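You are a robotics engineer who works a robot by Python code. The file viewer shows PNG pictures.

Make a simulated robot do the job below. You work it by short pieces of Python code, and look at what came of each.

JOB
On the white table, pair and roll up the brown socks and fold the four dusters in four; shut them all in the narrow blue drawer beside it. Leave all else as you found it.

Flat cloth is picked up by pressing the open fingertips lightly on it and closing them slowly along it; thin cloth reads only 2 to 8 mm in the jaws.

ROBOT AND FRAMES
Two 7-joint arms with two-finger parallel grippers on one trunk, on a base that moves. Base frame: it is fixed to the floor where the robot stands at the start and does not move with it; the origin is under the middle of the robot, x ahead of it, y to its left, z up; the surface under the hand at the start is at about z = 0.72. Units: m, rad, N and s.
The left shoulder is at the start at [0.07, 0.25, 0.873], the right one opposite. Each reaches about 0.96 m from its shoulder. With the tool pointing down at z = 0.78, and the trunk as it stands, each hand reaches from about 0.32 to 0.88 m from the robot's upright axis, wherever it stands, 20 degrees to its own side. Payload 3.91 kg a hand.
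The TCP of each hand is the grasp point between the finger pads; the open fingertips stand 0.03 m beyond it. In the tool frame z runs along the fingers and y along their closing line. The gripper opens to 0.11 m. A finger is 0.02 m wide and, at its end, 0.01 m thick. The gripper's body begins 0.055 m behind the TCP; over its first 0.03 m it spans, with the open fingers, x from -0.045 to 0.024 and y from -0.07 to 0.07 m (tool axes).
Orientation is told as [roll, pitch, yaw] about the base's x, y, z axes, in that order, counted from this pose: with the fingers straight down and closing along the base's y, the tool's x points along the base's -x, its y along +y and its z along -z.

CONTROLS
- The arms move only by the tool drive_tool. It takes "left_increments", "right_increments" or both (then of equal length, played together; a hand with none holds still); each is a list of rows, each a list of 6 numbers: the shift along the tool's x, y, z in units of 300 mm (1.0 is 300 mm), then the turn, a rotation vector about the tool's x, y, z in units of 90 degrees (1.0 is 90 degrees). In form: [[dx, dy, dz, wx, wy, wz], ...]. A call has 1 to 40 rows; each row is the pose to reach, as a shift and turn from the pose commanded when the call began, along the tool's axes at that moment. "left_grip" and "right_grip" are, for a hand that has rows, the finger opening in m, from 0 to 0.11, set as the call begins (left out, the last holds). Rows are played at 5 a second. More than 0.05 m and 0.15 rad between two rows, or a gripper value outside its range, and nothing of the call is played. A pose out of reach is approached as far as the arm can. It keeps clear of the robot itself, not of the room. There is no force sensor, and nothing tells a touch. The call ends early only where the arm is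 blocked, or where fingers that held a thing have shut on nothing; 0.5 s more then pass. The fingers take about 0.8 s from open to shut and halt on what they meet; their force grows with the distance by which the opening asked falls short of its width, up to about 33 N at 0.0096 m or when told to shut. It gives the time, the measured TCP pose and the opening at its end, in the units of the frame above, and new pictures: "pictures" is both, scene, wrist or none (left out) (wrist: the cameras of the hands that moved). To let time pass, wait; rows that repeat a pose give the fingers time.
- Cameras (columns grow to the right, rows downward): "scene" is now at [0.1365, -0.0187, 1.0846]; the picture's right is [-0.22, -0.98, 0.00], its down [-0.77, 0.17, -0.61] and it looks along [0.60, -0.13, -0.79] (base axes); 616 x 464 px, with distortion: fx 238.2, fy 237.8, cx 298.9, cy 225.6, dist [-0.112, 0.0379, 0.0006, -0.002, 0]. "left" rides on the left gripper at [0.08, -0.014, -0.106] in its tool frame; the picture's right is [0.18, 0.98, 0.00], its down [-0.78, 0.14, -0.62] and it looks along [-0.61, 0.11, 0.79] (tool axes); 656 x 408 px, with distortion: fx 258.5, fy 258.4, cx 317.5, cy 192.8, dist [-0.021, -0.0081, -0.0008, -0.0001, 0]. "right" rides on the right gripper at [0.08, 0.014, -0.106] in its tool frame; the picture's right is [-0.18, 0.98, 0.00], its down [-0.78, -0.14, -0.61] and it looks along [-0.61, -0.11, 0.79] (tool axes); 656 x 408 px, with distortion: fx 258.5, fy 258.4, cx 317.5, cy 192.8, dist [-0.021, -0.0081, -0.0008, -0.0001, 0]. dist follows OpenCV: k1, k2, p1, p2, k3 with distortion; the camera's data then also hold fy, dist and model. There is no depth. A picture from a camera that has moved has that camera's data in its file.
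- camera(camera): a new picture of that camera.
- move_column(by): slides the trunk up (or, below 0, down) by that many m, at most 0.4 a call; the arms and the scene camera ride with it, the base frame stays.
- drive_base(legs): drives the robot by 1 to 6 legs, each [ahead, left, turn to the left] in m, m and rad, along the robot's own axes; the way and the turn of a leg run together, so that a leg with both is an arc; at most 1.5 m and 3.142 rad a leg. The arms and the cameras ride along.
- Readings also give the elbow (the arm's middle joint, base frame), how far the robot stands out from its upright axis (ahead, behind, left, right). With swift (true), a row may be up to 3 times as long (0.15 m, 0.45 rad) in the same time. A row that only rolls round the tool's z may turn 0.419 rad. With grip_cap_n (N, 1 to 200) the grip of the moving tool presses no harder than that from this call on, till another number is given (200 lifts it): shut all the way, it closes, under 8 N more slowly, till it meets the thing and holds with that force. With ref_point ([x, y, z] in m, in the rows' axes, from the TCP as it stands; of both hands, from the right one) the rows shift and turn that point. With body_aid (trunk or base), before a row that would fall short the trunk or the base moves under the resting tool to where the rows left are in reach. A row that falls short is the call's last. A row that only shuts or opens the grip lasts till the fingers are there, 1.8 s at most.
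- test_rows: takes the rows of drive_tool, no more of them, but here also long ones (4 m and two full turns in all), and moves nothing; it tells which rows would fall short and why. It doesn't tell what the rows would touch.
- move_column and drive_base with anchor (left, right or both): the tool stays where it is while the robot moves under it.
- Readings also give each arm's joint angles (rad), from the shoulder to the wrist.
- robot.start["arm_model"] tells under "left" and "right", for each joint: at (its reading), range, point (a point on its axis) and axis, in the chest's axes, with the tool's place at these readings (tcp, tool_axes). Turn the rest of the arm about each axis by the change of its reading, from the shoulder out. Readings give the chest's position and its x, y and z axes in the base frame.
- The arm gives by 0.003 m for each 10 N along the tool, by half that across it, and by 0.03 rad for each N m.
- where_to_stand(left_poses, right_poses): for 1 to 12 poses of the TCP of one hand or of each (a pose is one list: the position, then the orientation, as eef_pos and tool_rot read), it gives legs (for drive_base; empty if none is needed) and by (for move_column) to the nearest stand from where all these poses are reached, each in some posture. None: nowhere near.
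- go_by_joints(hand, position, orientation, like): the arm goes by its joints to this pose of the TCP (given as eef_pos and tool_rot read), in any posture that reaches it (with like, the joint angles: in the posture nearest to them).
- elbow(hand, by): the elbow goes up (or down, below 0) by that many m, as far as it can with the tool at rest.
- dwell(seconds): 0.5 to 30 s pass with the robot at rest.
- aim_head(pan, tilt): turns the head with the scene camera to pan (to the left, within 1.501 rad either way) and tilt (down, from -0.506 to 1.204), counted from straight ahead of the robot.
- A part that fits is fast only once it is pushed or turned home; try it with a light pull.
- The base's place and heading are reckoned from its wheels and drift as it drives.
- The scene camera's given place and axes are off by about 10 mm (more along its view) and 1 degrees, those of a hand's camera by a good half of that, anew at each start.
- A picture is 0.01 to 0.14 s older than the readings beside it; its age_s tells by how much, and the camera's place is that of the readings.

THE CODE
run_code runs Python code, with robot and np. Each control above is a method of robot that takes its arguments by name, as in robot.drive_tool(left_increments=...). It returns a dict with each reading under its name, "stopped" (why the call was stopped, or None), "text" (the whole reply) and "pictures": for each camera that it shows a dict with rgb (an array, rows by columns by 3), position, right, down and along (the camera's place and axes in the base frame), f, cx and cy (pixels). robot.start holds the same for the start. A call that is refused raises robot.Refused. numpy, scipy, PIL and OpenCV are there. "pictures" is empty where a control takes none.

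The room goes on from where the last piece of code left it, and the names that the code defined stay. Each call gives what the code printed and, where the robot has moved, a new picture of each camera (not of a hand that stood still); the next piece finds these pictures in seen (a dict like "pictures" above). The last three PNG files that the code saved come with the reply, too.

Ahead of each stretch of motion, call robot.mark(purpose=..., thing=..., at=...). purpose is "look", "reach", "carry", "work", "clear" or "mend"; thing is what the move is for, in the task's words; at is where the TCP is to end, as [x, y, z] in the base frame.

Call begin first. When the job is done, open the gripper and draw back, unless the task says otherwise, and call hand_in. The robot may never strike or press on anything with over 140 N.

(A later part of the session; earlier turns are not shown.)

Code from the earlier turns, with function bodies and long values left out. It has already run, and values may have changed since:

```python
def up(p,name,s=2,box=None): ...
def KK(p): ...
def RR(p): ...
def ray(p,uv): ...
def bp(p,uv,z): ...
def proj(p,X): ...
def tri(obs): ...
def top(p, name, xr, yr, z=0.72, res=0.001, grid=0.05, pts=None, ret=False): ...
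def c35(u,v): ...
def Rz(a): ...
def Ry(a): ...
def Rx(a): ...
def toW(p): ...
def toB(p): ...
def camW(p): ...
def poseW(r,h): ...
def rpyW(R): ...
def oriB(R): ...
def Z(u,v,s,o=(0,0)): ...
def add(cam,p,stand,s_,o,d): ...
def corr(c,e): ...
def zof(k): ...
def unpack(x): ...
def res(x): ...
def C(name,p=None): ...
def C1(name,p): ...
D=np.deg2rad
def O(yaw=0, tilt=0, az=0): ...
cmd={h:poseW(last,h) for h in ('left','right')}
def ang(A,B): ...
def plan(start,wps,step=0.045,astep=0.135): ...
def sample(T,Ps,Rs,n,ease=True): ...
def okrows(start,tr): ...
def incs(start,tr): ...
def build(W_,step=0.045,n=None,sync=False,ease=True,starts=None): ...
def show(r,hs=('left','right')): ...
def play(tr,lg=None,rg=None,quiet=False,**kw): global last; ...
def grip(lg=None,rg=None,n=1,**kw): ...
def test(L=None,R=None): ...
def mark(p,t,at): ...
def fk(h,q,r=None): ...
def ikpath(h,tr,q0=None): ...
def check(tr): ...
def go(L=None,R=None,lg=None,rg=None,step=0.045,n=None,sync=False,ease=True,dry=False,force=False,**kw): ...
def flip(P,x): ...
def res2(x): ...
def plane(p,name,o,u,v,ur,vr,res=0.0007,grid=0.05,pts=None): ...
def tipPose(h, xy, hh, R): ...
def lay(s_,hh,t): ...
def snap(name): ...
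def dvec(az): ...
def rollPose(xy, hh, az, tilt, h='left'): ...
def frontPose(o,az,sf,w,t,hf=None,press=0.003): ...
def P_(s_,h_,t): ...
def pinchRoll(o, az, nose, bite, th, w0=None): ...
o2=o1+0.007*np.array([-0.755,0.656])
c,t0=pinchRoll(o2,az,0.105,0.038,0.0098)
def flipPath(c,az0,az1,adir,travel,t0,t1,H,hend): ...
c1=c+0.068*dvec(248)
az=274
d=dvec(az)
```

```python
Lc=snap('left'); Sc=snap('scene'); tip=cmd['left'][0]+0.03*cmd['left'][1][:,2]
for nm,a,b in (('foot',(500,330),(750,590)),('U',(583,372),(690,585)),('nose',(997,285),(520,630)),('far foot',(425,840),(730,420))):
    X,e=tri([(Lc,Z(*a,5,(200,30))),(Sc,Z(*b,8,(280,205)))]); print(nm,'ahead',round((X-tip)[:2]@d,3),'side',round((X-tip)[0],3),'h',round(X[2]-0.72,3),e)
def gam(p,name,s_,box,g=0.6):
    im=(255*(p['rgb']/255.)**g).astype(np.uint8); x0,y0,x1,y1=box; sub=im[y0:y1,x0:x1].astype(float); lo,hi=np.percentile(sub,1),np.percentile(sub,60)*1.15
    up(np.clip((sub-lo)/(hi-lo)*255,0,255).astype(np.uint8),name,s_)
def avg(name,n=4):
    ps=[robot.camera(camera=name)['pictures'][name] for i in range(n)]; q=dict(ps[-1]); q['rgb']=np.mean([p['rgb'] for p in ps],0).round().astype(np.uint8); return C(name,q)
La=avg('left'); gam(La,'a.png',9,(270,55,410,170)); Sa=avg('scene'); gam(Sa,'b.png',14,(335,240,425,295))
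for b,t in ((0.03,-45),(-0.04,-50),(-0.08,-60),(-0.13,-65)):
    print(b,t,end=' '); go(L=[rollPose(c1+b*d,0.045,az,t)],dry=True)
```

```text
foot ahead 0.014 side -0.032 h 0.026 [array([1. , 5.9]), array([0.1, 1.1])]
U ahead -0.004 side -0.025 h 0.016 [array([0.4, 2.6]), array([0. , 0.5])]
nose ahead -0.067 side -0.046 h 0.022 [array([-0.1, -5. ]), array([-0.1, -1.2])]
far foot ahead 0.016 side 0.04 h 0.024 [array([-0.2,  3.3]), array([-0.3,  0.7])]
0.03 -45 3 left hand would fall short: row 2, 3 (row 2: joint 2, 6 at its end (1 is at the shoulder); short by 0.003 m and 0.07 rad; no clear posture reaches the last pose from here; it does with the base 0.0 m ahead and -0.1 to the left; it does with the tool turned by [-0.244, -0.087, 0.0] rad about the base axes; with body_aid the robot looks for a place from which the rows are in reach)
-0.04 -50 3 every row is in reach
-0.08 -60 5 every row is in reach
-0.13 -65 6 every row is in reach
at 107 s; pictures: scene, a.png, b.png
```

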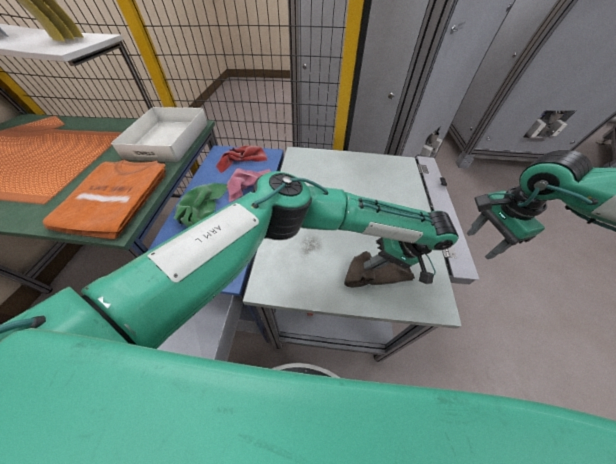

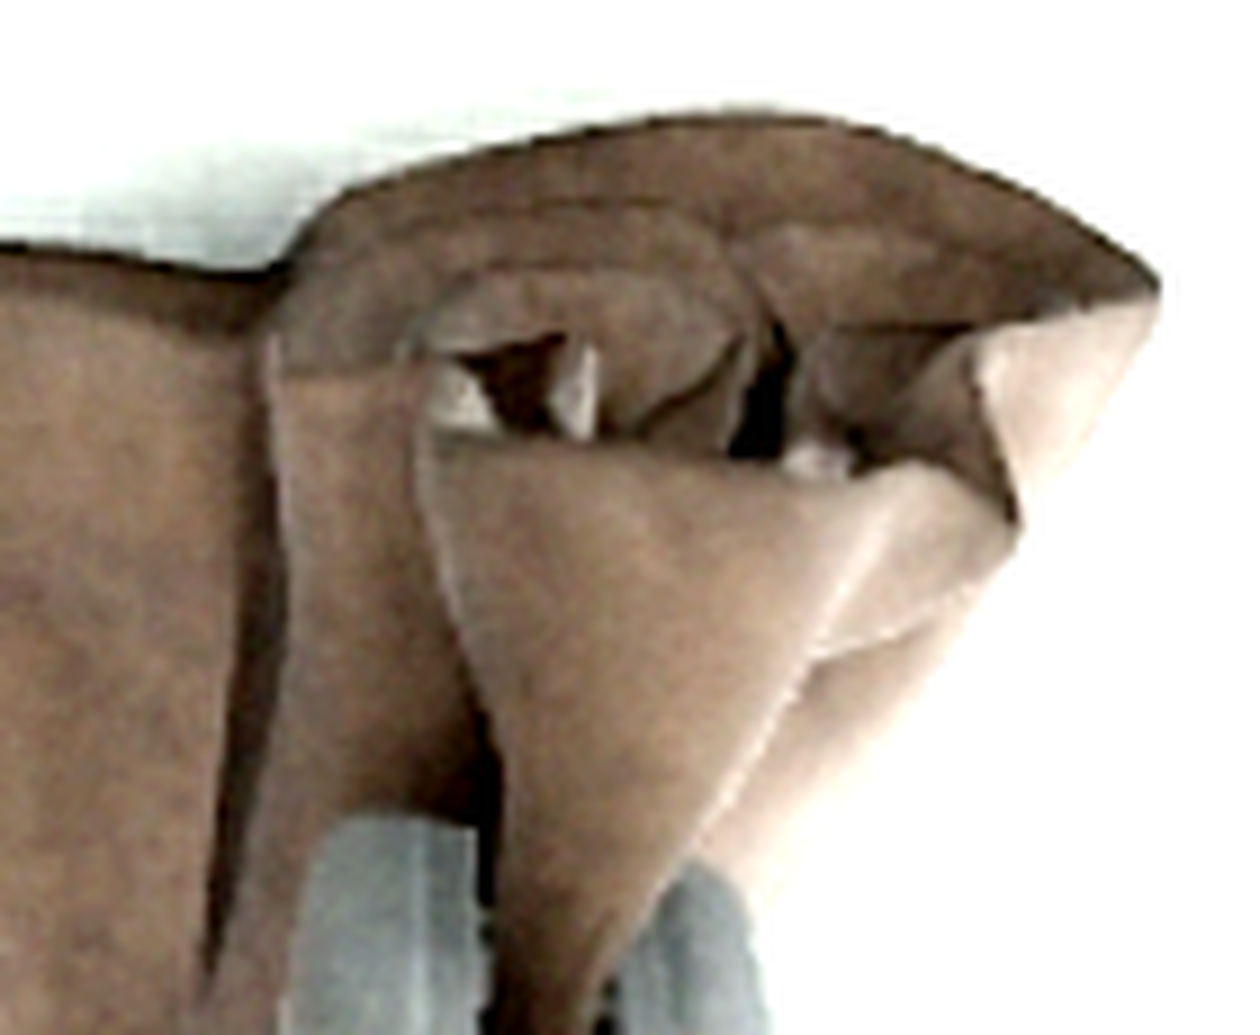

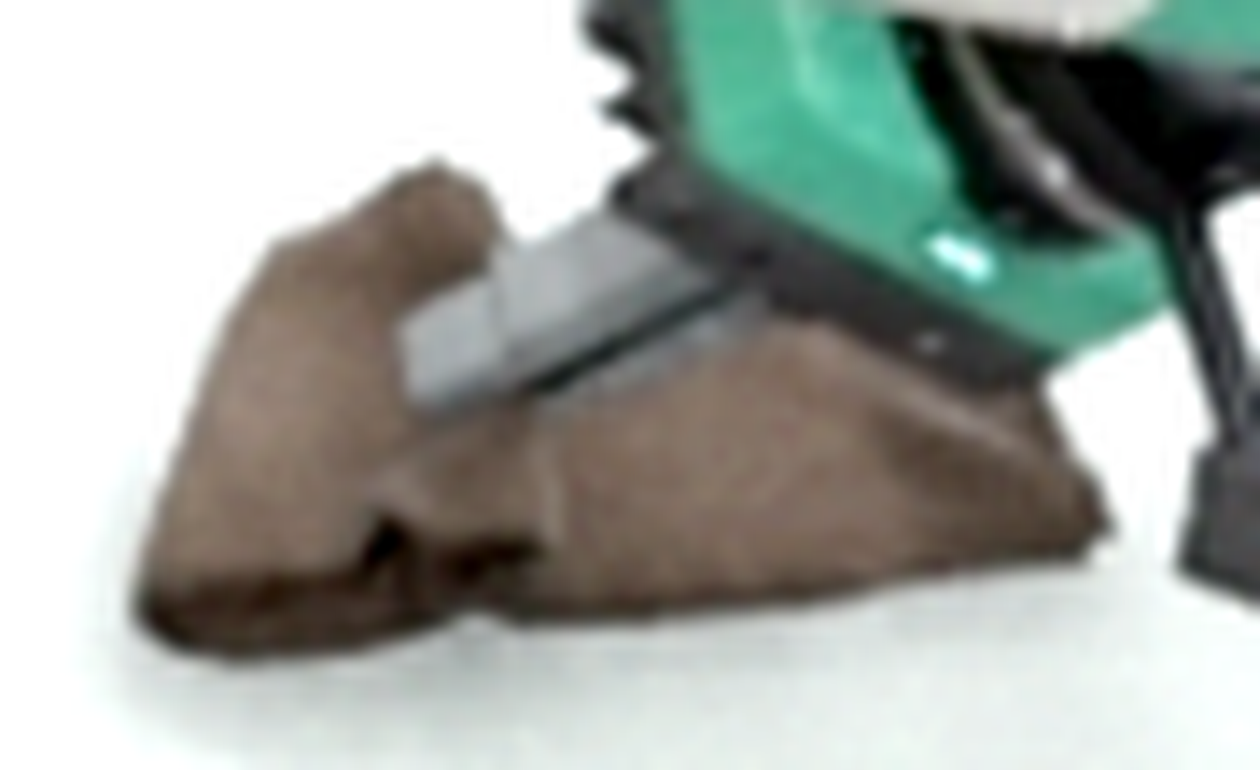

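```python
mark('mend','the sock roll',rollPose(c-0.008*dvec(229),0.014,229,30)[0])
go(L=[rollPose(c1-0.003*d,0.042,268,-25),rollPose(c+0.025*dvec(248),0.04,246,-2),rollPose(c+0.002*dvec(248),0.026,233,18),rollPose(c-0.012*dvec(229),0.014,229,32)],step=0.014)
up(snap('left'),'a.png',5,(200,30,450,230))
go(L=[rollPose(c-0.016*dvec(229),0.02,229,32)],lg=0.024,n=2,quiet=True,grip_cap_n=200)
offR=np.array([-0.0016,0.006])   # the right hand's readings against the left hand's
pre=rollPose(c+offR-0.005*dvec(229),0.05,229,15,'right')
mark('reach','the sock roll',pre[0])
go(L=[rollPose(c-0.04*dvec(229),0.055,229,28),((0.53,0.12,0.88),O(-60,10,229)),((0.50,0.22,0.90),O(-80))],
   R=[((0.50,-0.38,0.92),O(-68),0.004),((0.50,-0.17,0.86),O(-50,8,229)),pre],rg=0.034,sync=True,step=0.035)
Rc=snap('right'); gam(Rc,'b.png',4,(150,0,450,220)); top(Rc,'c.png',(0.40,0.62),(-0.2,0.04),z=0.729,res=0.0003,grid=0.02,pts=[o2+offR+k*0.02*dvec(229) for k in range(12)])
```

```text
left p [ 0.5246 -0.0338  0.7643] err [-1.7 -1.3  1.4] [-0.003  0.    -0.   ] w 0.0067 q [1.152, 0.358, -1.538, 1.484, 1.726, -1.218, 0.295] elb [0.42 0.37 0.99]
t 109.7 stopped None chest z 1.1425
left p [0.4986 0.2196 0.9007] err [-1.4 -0.4  0.7] [-0.002  0.001  0.   ] w 0.0237 q [1.482, 0.908, -1.604, 2.075, 1.47, -1.504, -0.225] elb [0.33 0.55 1.12]
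right p [ 0.5147 -0.0377  0.7945] err [-0.   0.2  1. ] [ 0.001  0.002 -0.003] w 0.0344 q [1.449, 0.284, -1.838, 1.628, -1.583, 1.503, -1.063] elb [ 0.46 -0.35  1.09]
t 115.1 stopped None chest z 1.1424
at 115 s; pictures: scene, right, left, a.png, b.png, c.png
```

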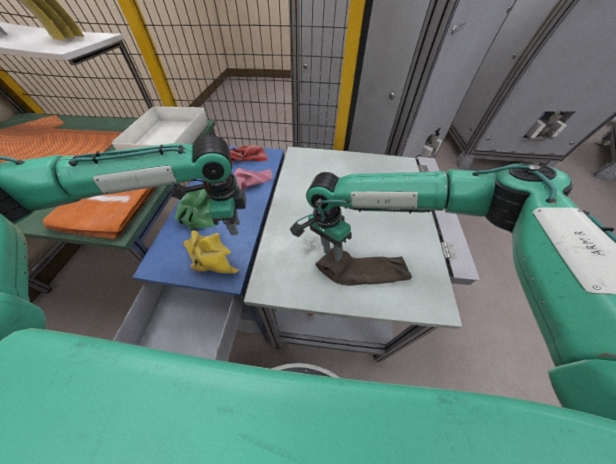

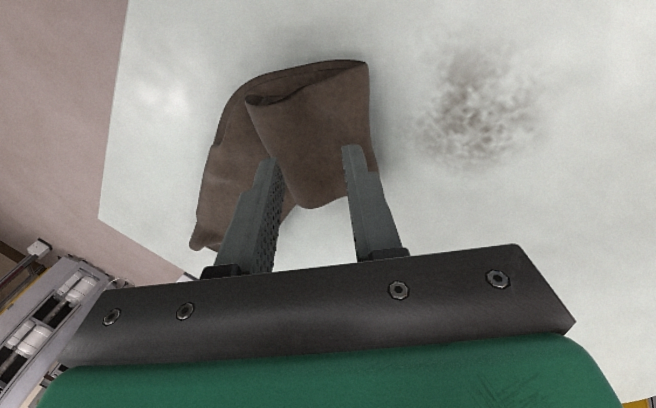

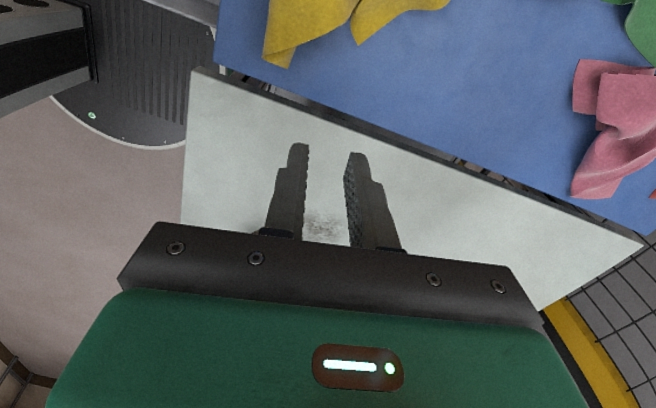

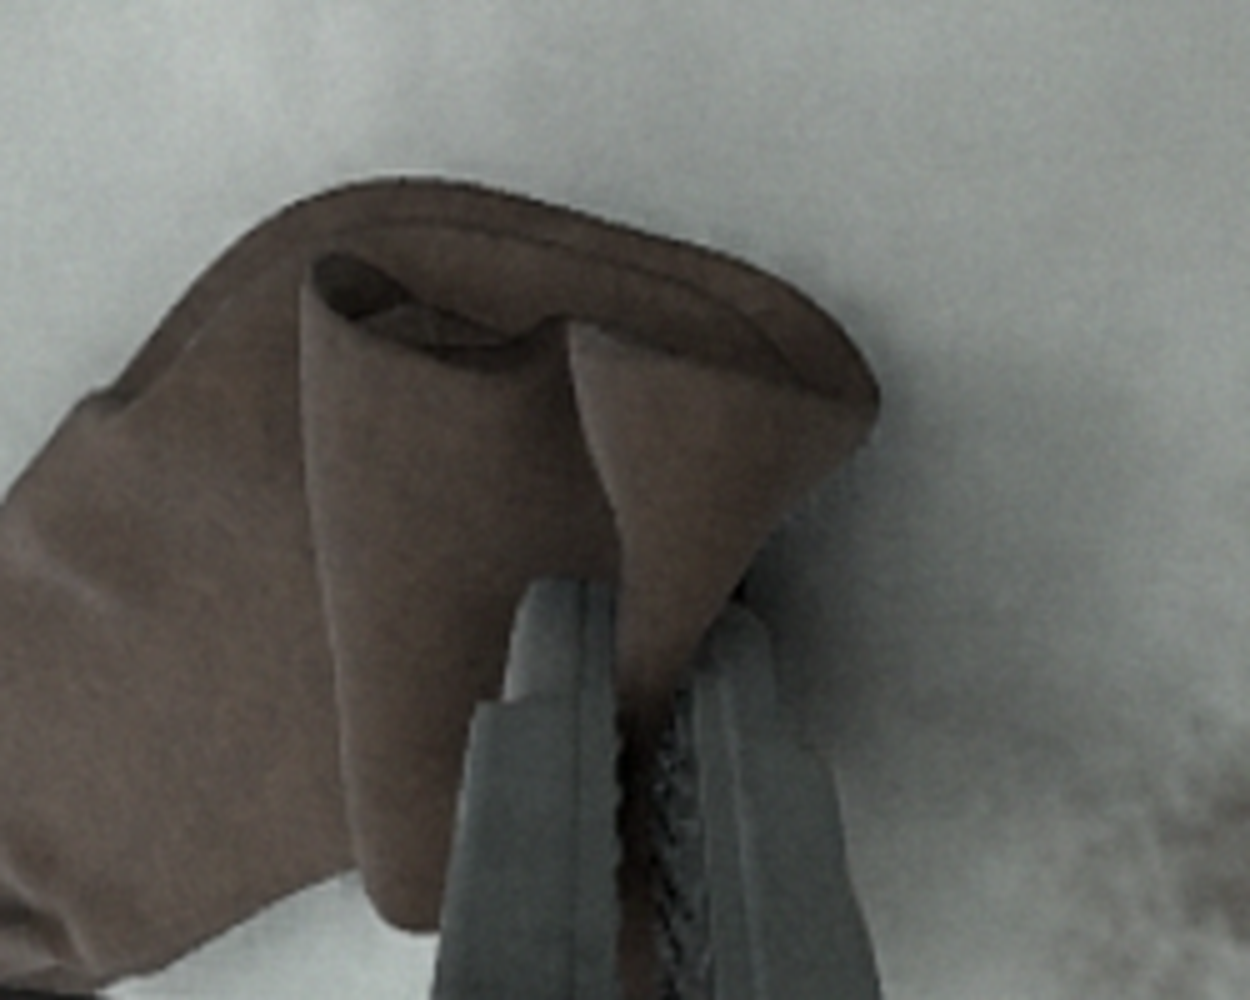

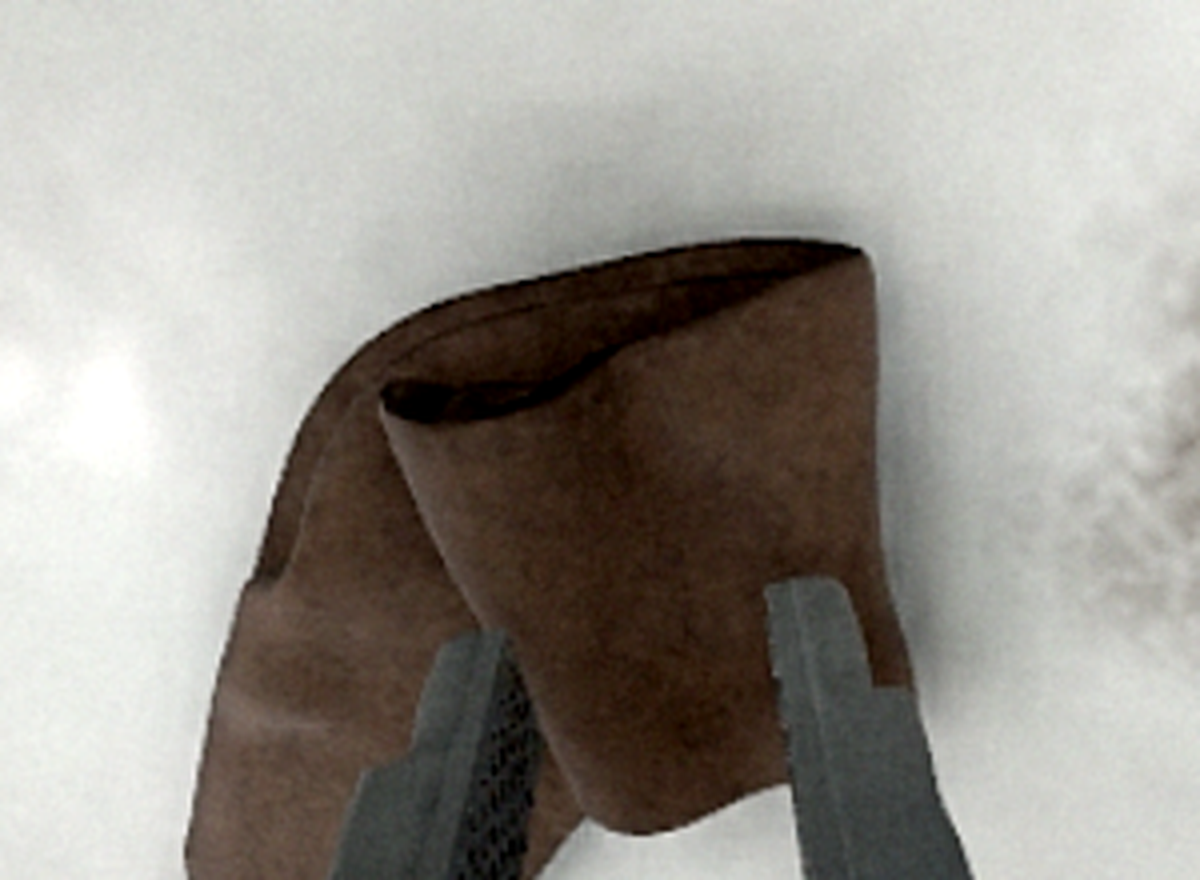

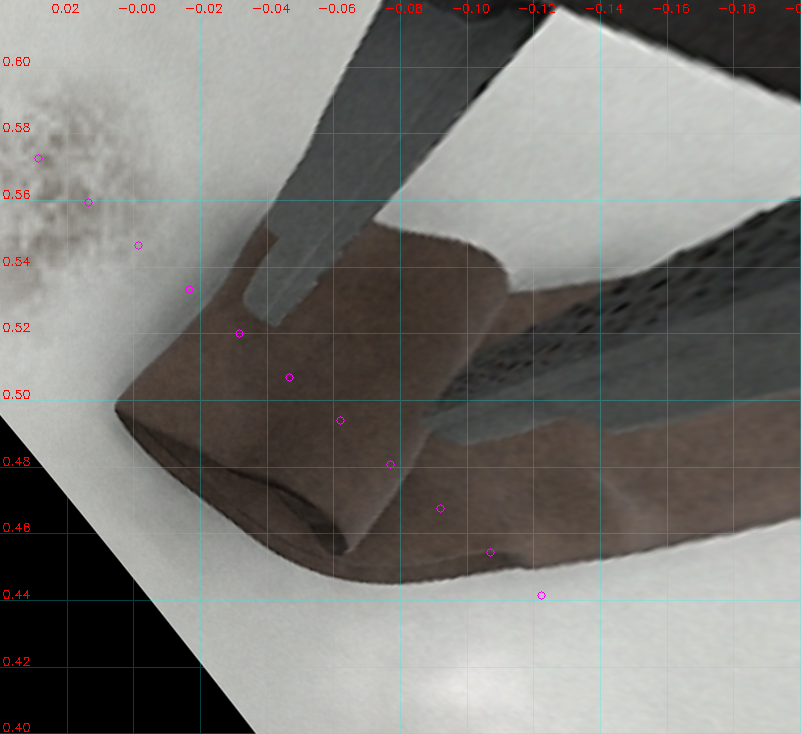

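```python
def frontPose(o,az,sf,w,t,hf=None,press=0.003,h='left'):
    dd=dvec(az)
    if hf is None: hf=press+0.009*max(0,np.sin(D(-t)))
    return rollPose(o+(sf-w/2*np.cos(D(t)))*dd,hf-w/2*np.sin(D(t)),az,t,h)
def G(h,W_,g=None,**kw):
    return go(L=W_,lg=g,**kw) if h=='left' else go(R=W_,rg=g,**kw)
def GR(h,g,**kw): return grip(lg=g,**kw) if h=='left' else grip(rg=g,**kw)
def pinchRoll(h,o,az,bite,th,gap=0.005):
    sf=bite; w0=bite+gap; c=sf-w0/2
    def tl(w): return float(np.degrees(np.arcsin(min(0.62,th/(w+0.009)))))
    w1=0.65*w0; w2=0.0125
    G(h,[(*frontPose(o,az,sf,w0,tl(w0),hf=th+0.02,h=h),0.02),(*frontPose(o,az,sf,w0,tl(w0),hf=th-0.0012,h=h),0.009)],w0)
    G(h,[frontPose(o,az,c+w1/2+0.001,w1,tl(w1),hf=th-0.001,h=h)],w1,n=1,grip_cap_n=20,quiet=True)
    G(h,[frontPose(o,az,c+w2/2+0.001,w2,tl(w2),hf=th-0.001,h=h)],w2,n=2,ease=False,quiet=True)
    GR(h,0.0)
    return o+c*dvec(az),tl(w2)
c,t0=pinchRoll('right',np.array([0.527,-0.021]),236,0.026,0.0095)
gam(snap('right'),'a.png',5,(180,30,430,230))
def flipPath(h,c,az0,az1,adir,travel,t0,t1,H,hend):
    dd=dvec(adir); out=[]
    for f,hh,ft in ((0.08,0.55*H,0.15),(0.38,H,0.55),(0.72,0.5*(H+hend)+0.004,0.88),(1.0,hend,1.0)):
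        out.append(rollPose(c+f*travel*dd,hh,az0+(az1-az0)*min(1,f*1.1),t0+(t1-t0)*ft,h))
    return out
Wf=flipPath('right',c,236,262,250,0.10,t0,-58,0.06,0.03)
tr=go(R=Wf,step=0.014,dry=True)
```

```text
right p [ 0.5243 -0.0237  0.7512] err [-0.6  0.5  2.9] [-0.002  0.    -0.004] w 0.0314 q [1.391, 0.225, -1.876, 1.539, -1.656, 1.449, -1.192] elb [ 0.46 -0.32  1.07]
t 116.4 stopped None chest z 1.1426
right p [ 0.5273 -0.0193  0.7495] err [-0.3  0.8  2.3] [-0.006  0.001  0.003] w 0.0052 q [1.384, 0.106, -1.906, 1.361, -1.548, 1.627, -1.264] elb [ 0.46 -0.28  1.06]
t 119.1 stopped None chest z 1.1424
15 every row is in reach
at 120 s; pictures: scene, right, a.png
```

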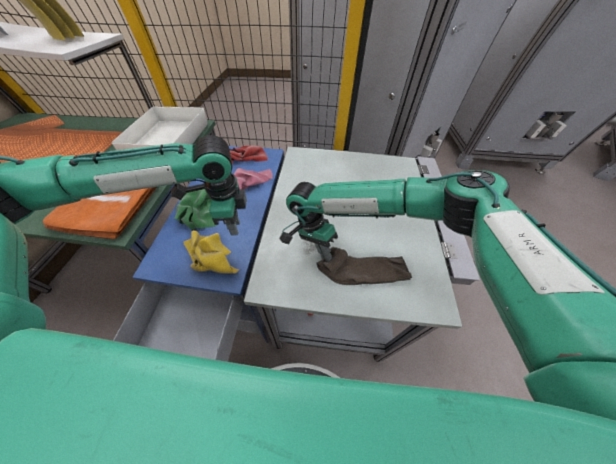

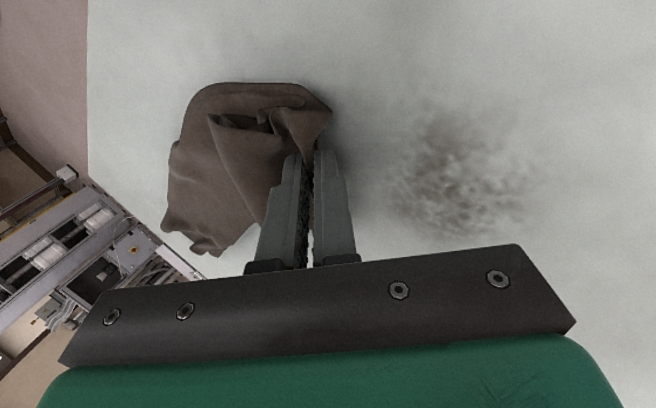

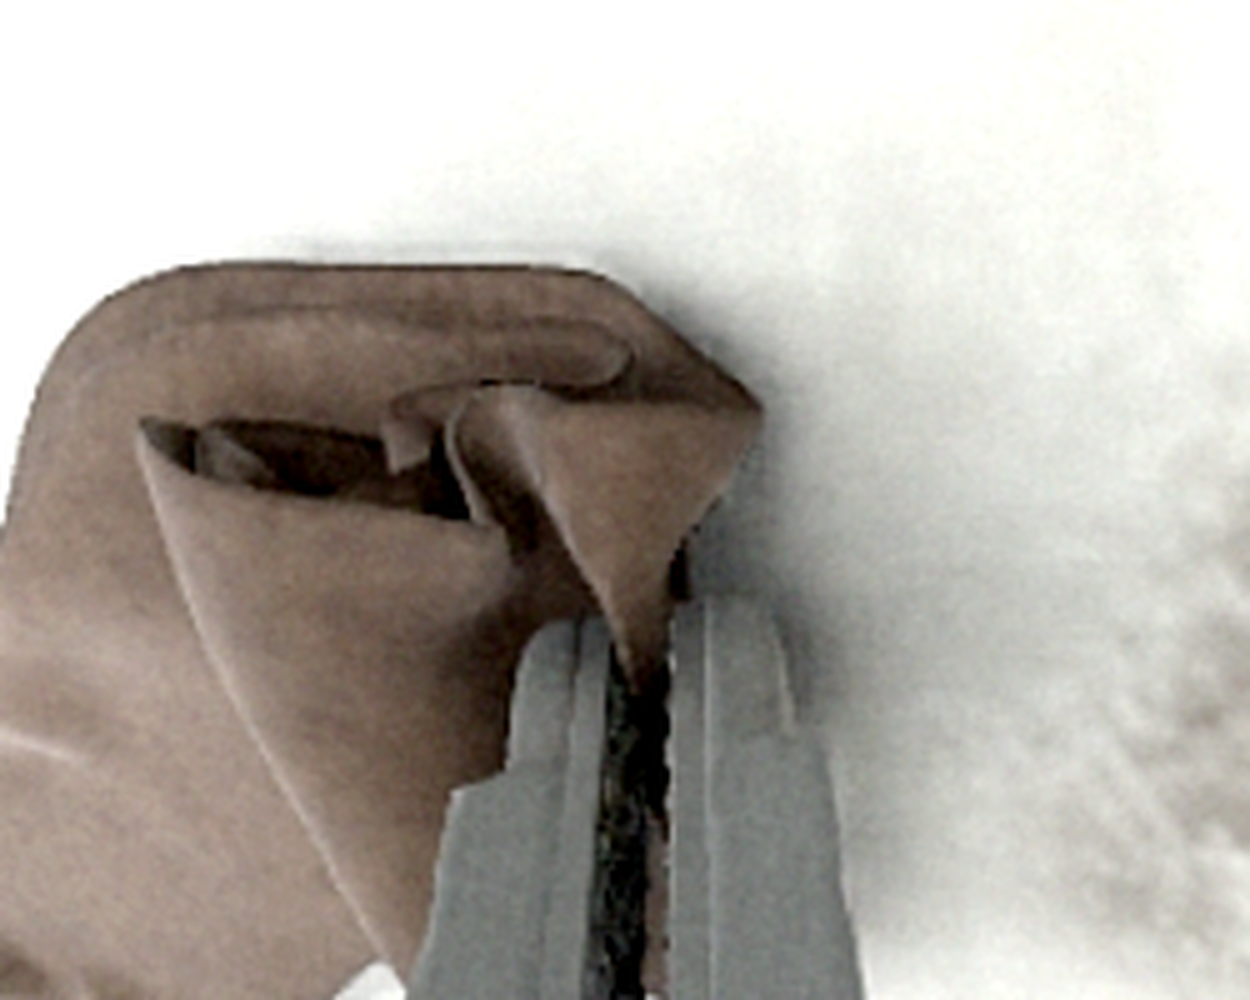

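```python
mark('work','roll up the brown socks',Wf[-1][0])
go(R=Wf[:3],step=0.014)
gam(snap('right'),'a.png',5,(180,30,430,230)); gam(snap('scene'),'c.png',10,(310,225,430,300))
```

```text
right p [ 0.4907 -0.1185  0.7853] err [-0.7  0.5  1.7] [-0.001  0.004  0.   ] w 0.0041 q [1.234, 0.944, -1.815, 2.014, -1.676, 0.394, -1.977] elb [ 0.31 -0.56  1.06]
t 122.9 stopped None chest z 1.1418
at 123 s; pictures: scene, right, a.png, c.png
```

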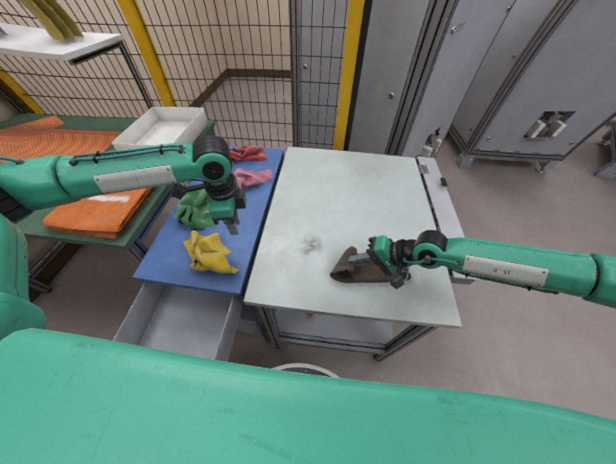

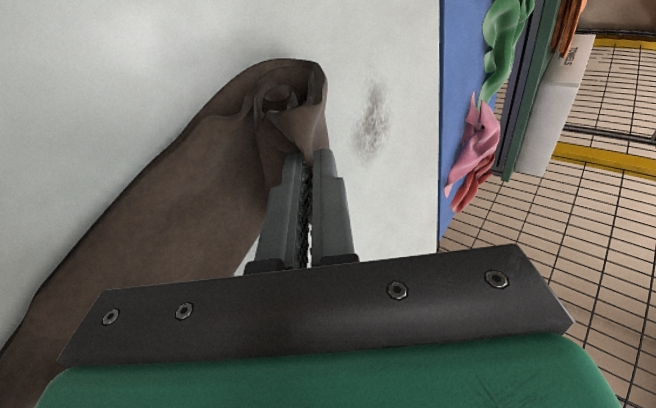

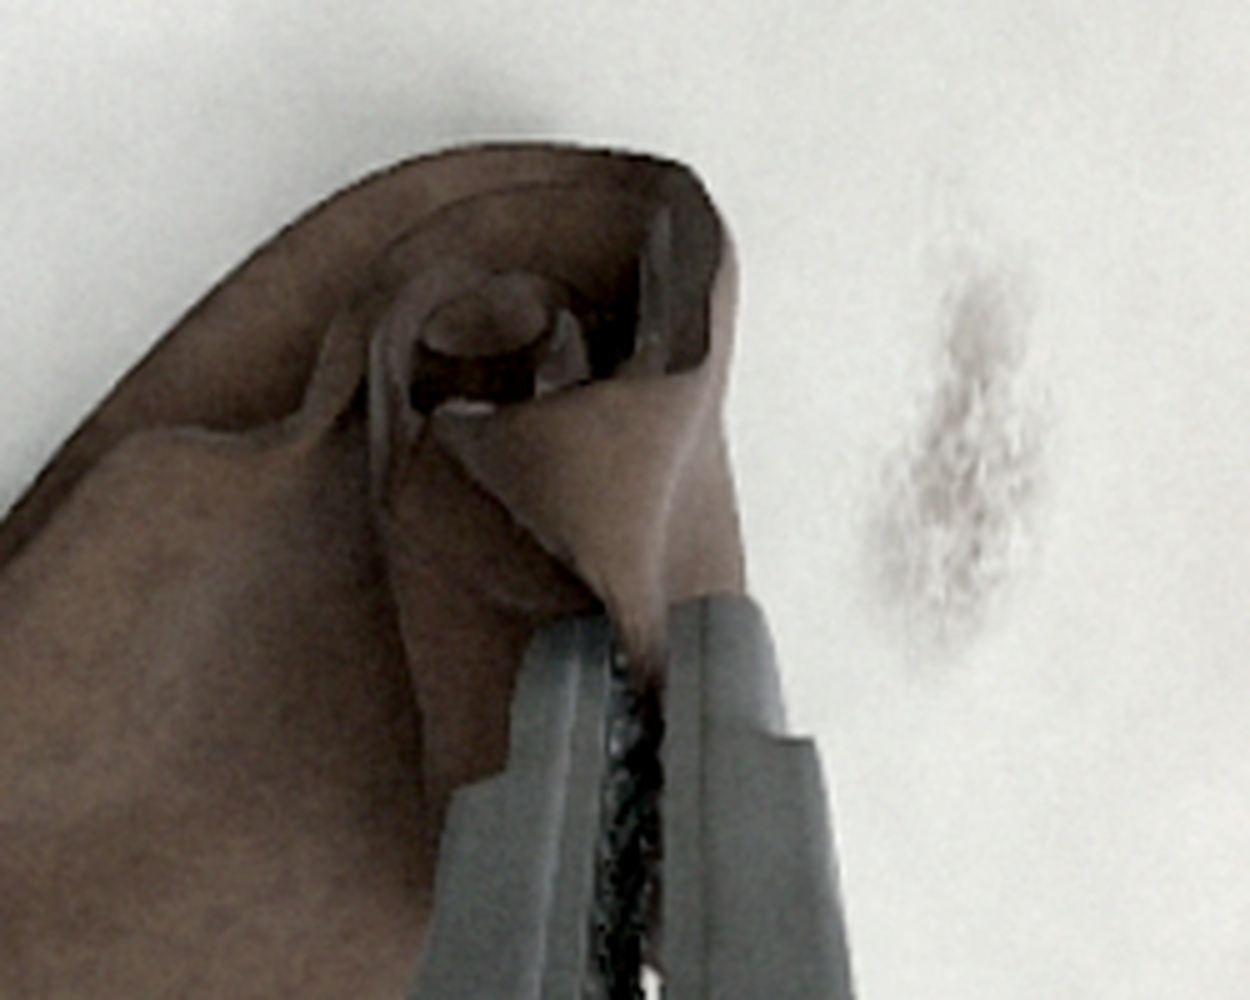

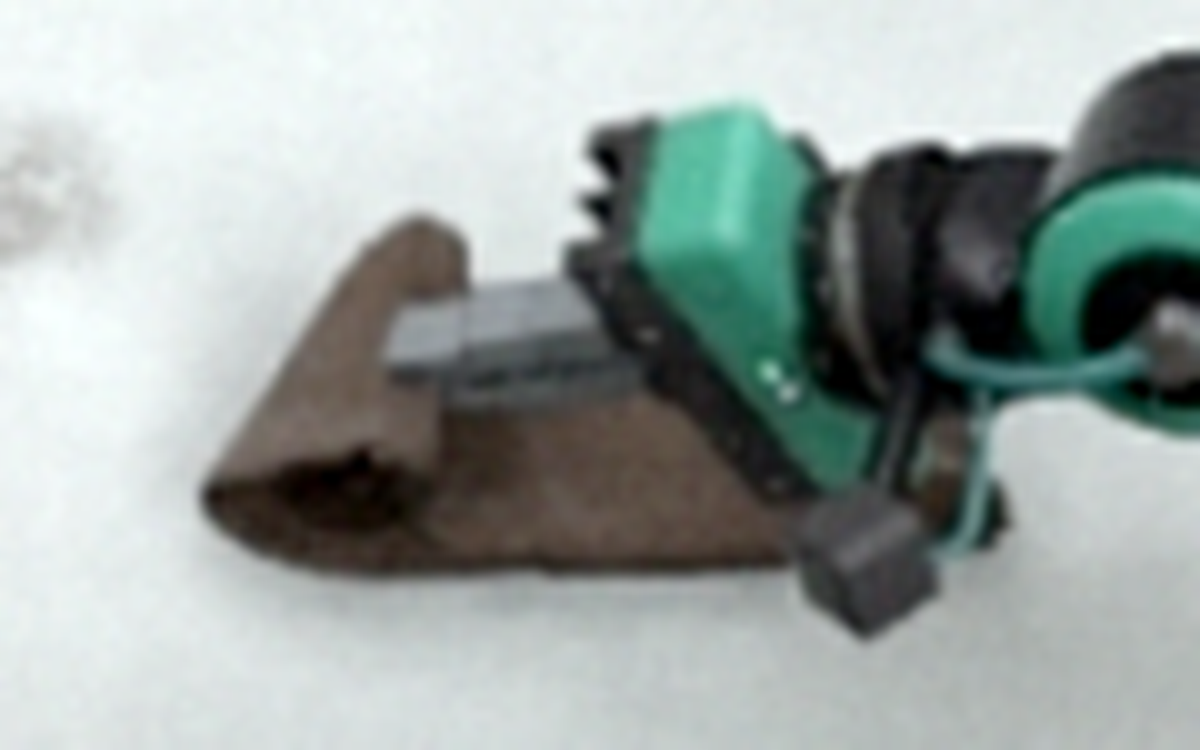

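```python
go(R=[rollPose(c+0.096*dvec(250),0.031,262,-58,'right')],step=0.01)
gam(snap('right'),'a.png',5,(180,30,430,230)); gam(snap('scene'),'c.png',10,(310,225,430,300))
```

```text
right p [ 0.4837 -0.1451  0.763 ] err [-1.1 -0.   1.6] [0.002 0.004 0.001] w 0.0041 q [0.96, 1.012, -1.585, 1.908, -1.031, 0.426, -2.815] elb [ 0.26 -0.58  1.01]
t 124.3 stopped None chest z 1.1424
at 124 s; pictures: scene, right, a.png, c.png
```

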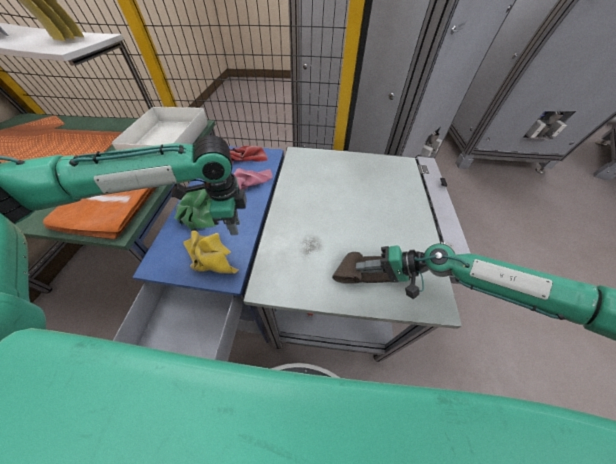

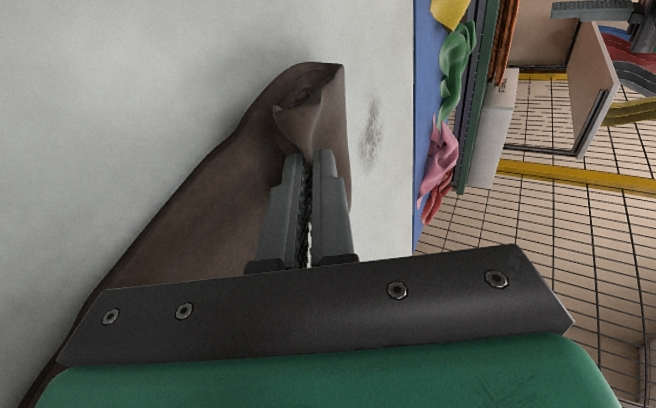

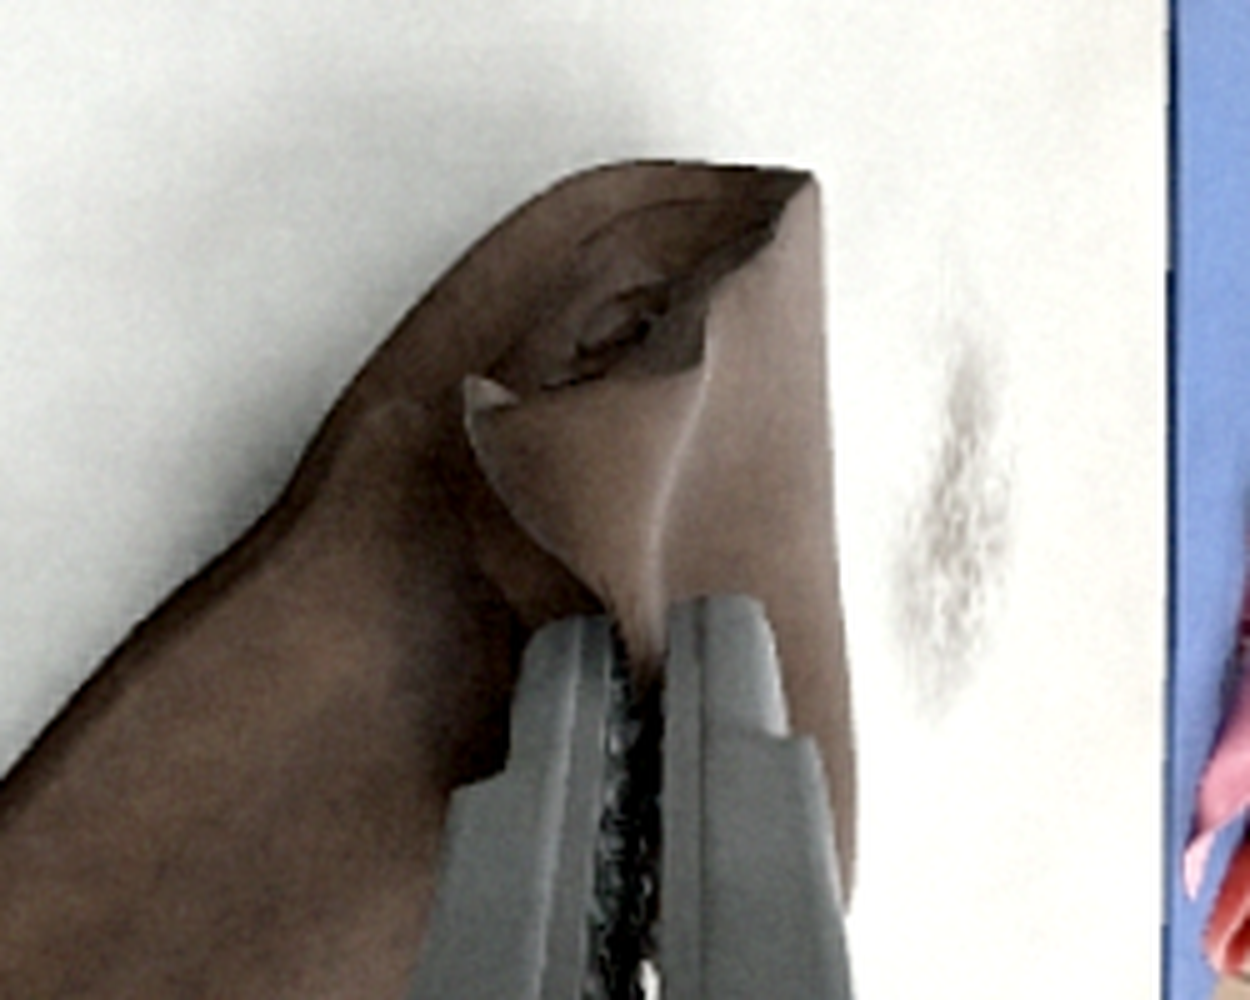

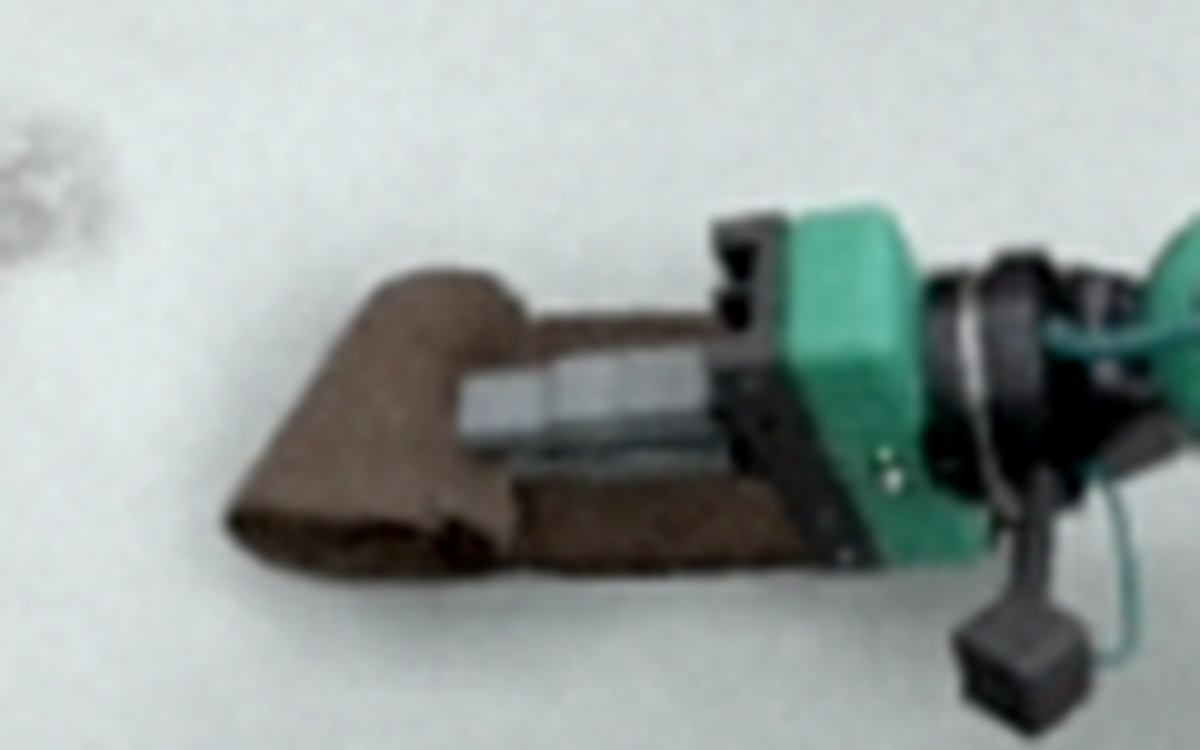

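```python
ce=c+0.096*dvec(250)
def RP(xy,hh,az,t): return rollPose(xy,hh,az,t,'right')
go(R=[RP(ce+0.01*dvec(262),0.037,262,-57)],rg=0.018,n=2,quiet=True,grip_cap_n=200)
pre=RP(ce-0.045*dvec(255),0.06,252,12)
mark('reach','the sock roll',pre[0])
go(R=[RP(ce+0.025*dvec(262),0.06,262,-48),RP(ce-0.01*dvec(258),0.072,257,-18),pre],rg=0.034,step=0.03)
Rc=avg('right',3); gam(Rc,'b.png',4,(150,0,450,220)); top(Rc,'c.png',(0.40,0.62),(-0.26,-0.02),z=0.732,res=0.0003,grid=0.02)
gam(avg('scene',3),'a.png',10,(310,225,430,300))
```

```text
right p [ 0.5    -0.0693  0.8055] err [-1.9  1.2  1.7] [-0.    -0.002  0.002] w 0.034 q [1.574, 0.347, -1.969, 1.799, -1.625, 1.388, -1.368] elb [ 0.45 -0.37  1.14]
t 127.9 stopped None chest z 1.1416
at 128 s; pictures: scene, right, b.png, c.png, a.png
```

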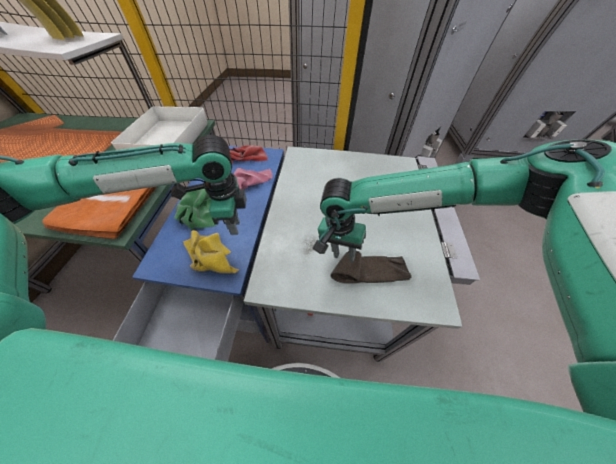

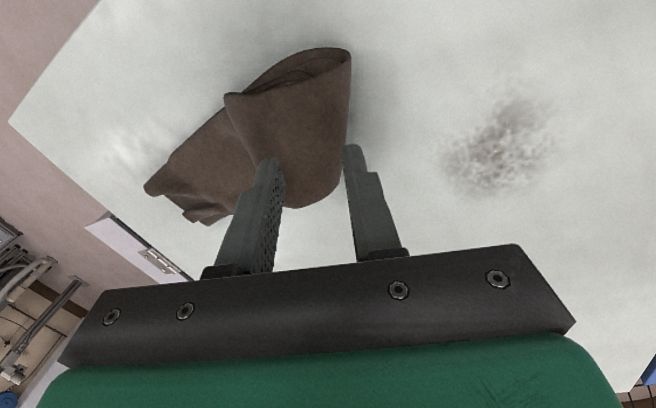

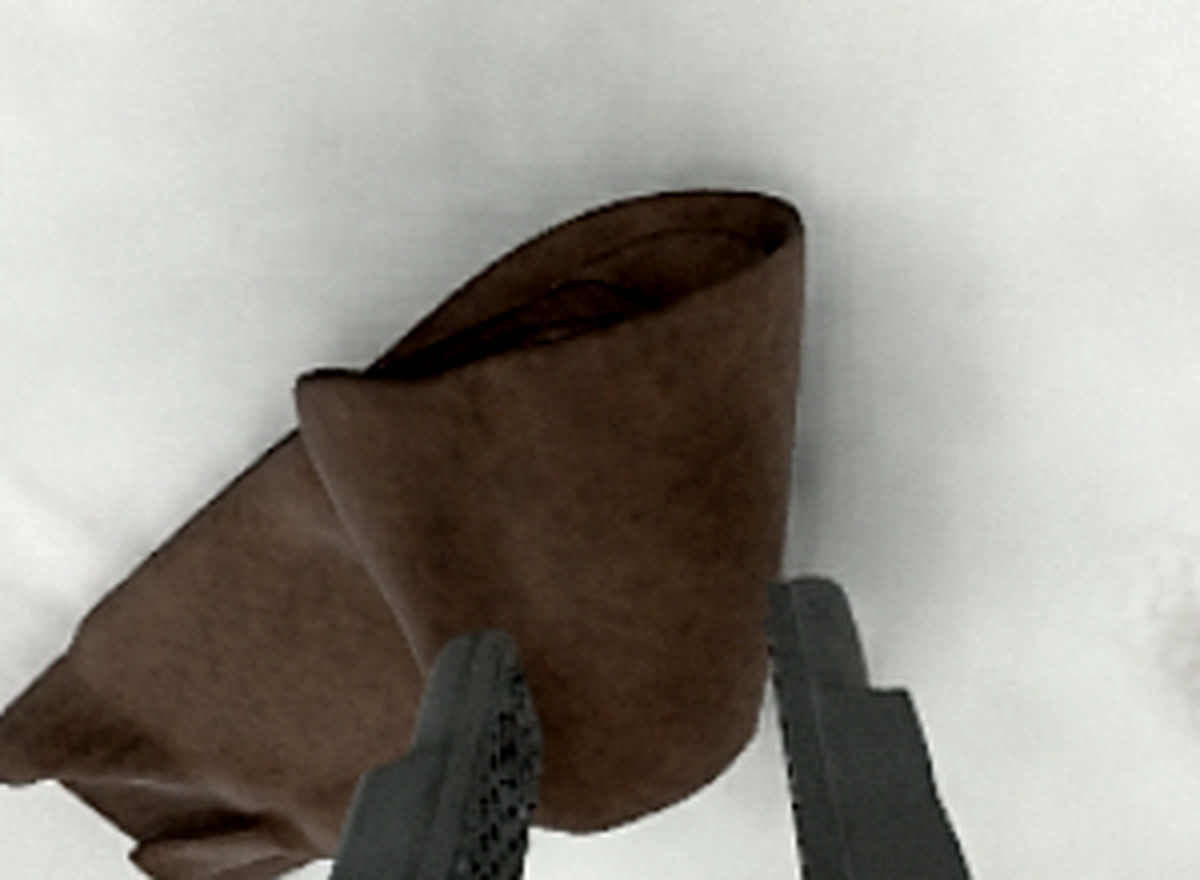

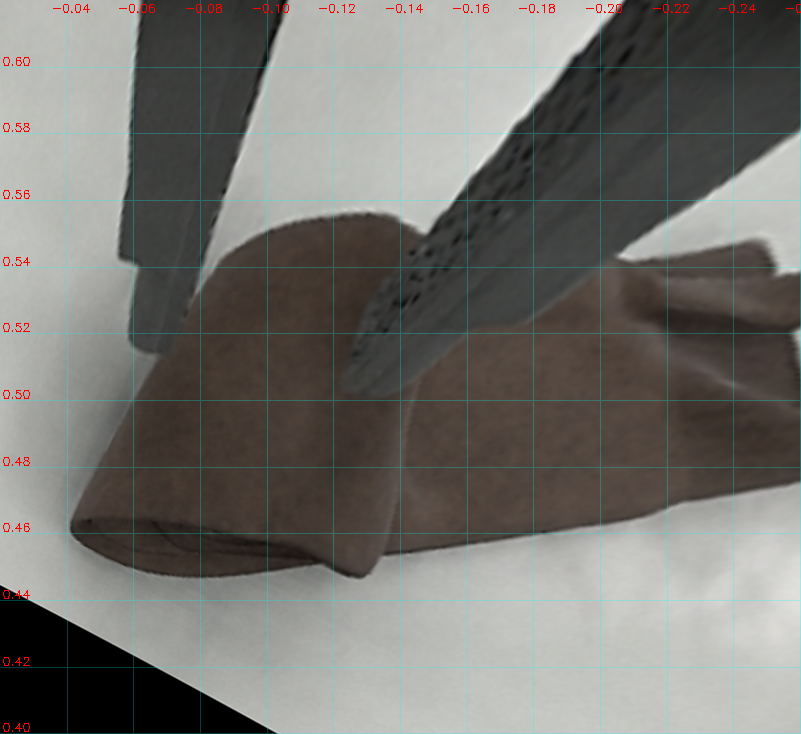

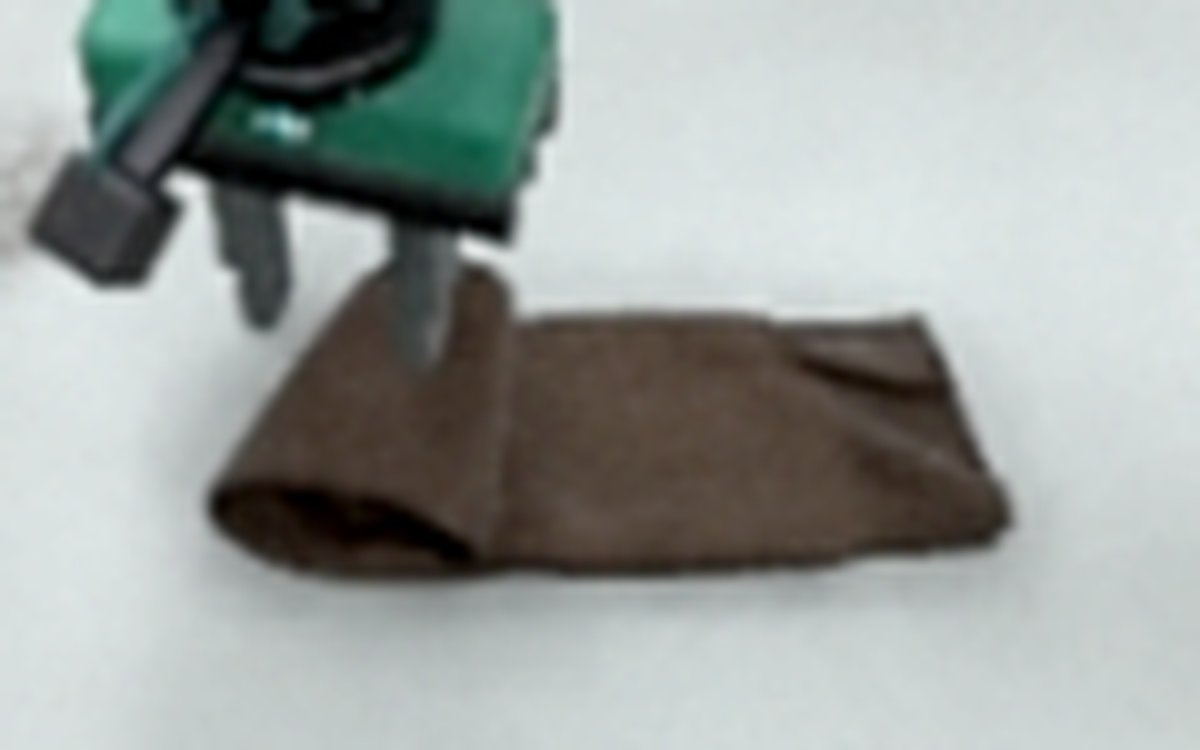

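```python
c,t0=pinchRoll('right',np.array([0.503,-0.063]),245,0.031,0.0095)
gam(snap('right'),'a.png',5,(180,30,430,230))
for az1,t1 in ((285,-55),(280,-52),(276,-48)):
    Wf=flipPath('right',c,245,az1,266,0.09,t0,t1,0.058,0.034)
    tr=go(R=Wf,step=0.014,dry=True)
```

```text
right p [ 0.499  -0.0679  0.7539] err [-1.   1.5  5.6] [-0.011  0.001  0.   ] w 0.0359 q [1.485, 0.318, -2.0, 1.719, -1.667, 1.346, -1.269] elb [ 0.46 -0.36  1.1 ]
t 129.6 stopped None chest z 1.1415
right p [ 0.5012 -0.0619  0.7523] err [-1.2  2.4  5.1] [-0.004 -0.001  0.002] w 0.0104 q [1.478, 0.183, -2.032, 1.56, -1.548, 1.538, -1.314] elb [ 0.47 -0.31  1.1 ]
t 132.3 stopped None chest z 1.1414
15 every row is in reach
14 every row is in reach
14 every row is in reach
at 133 s; pictures: scene, right, a.png
```

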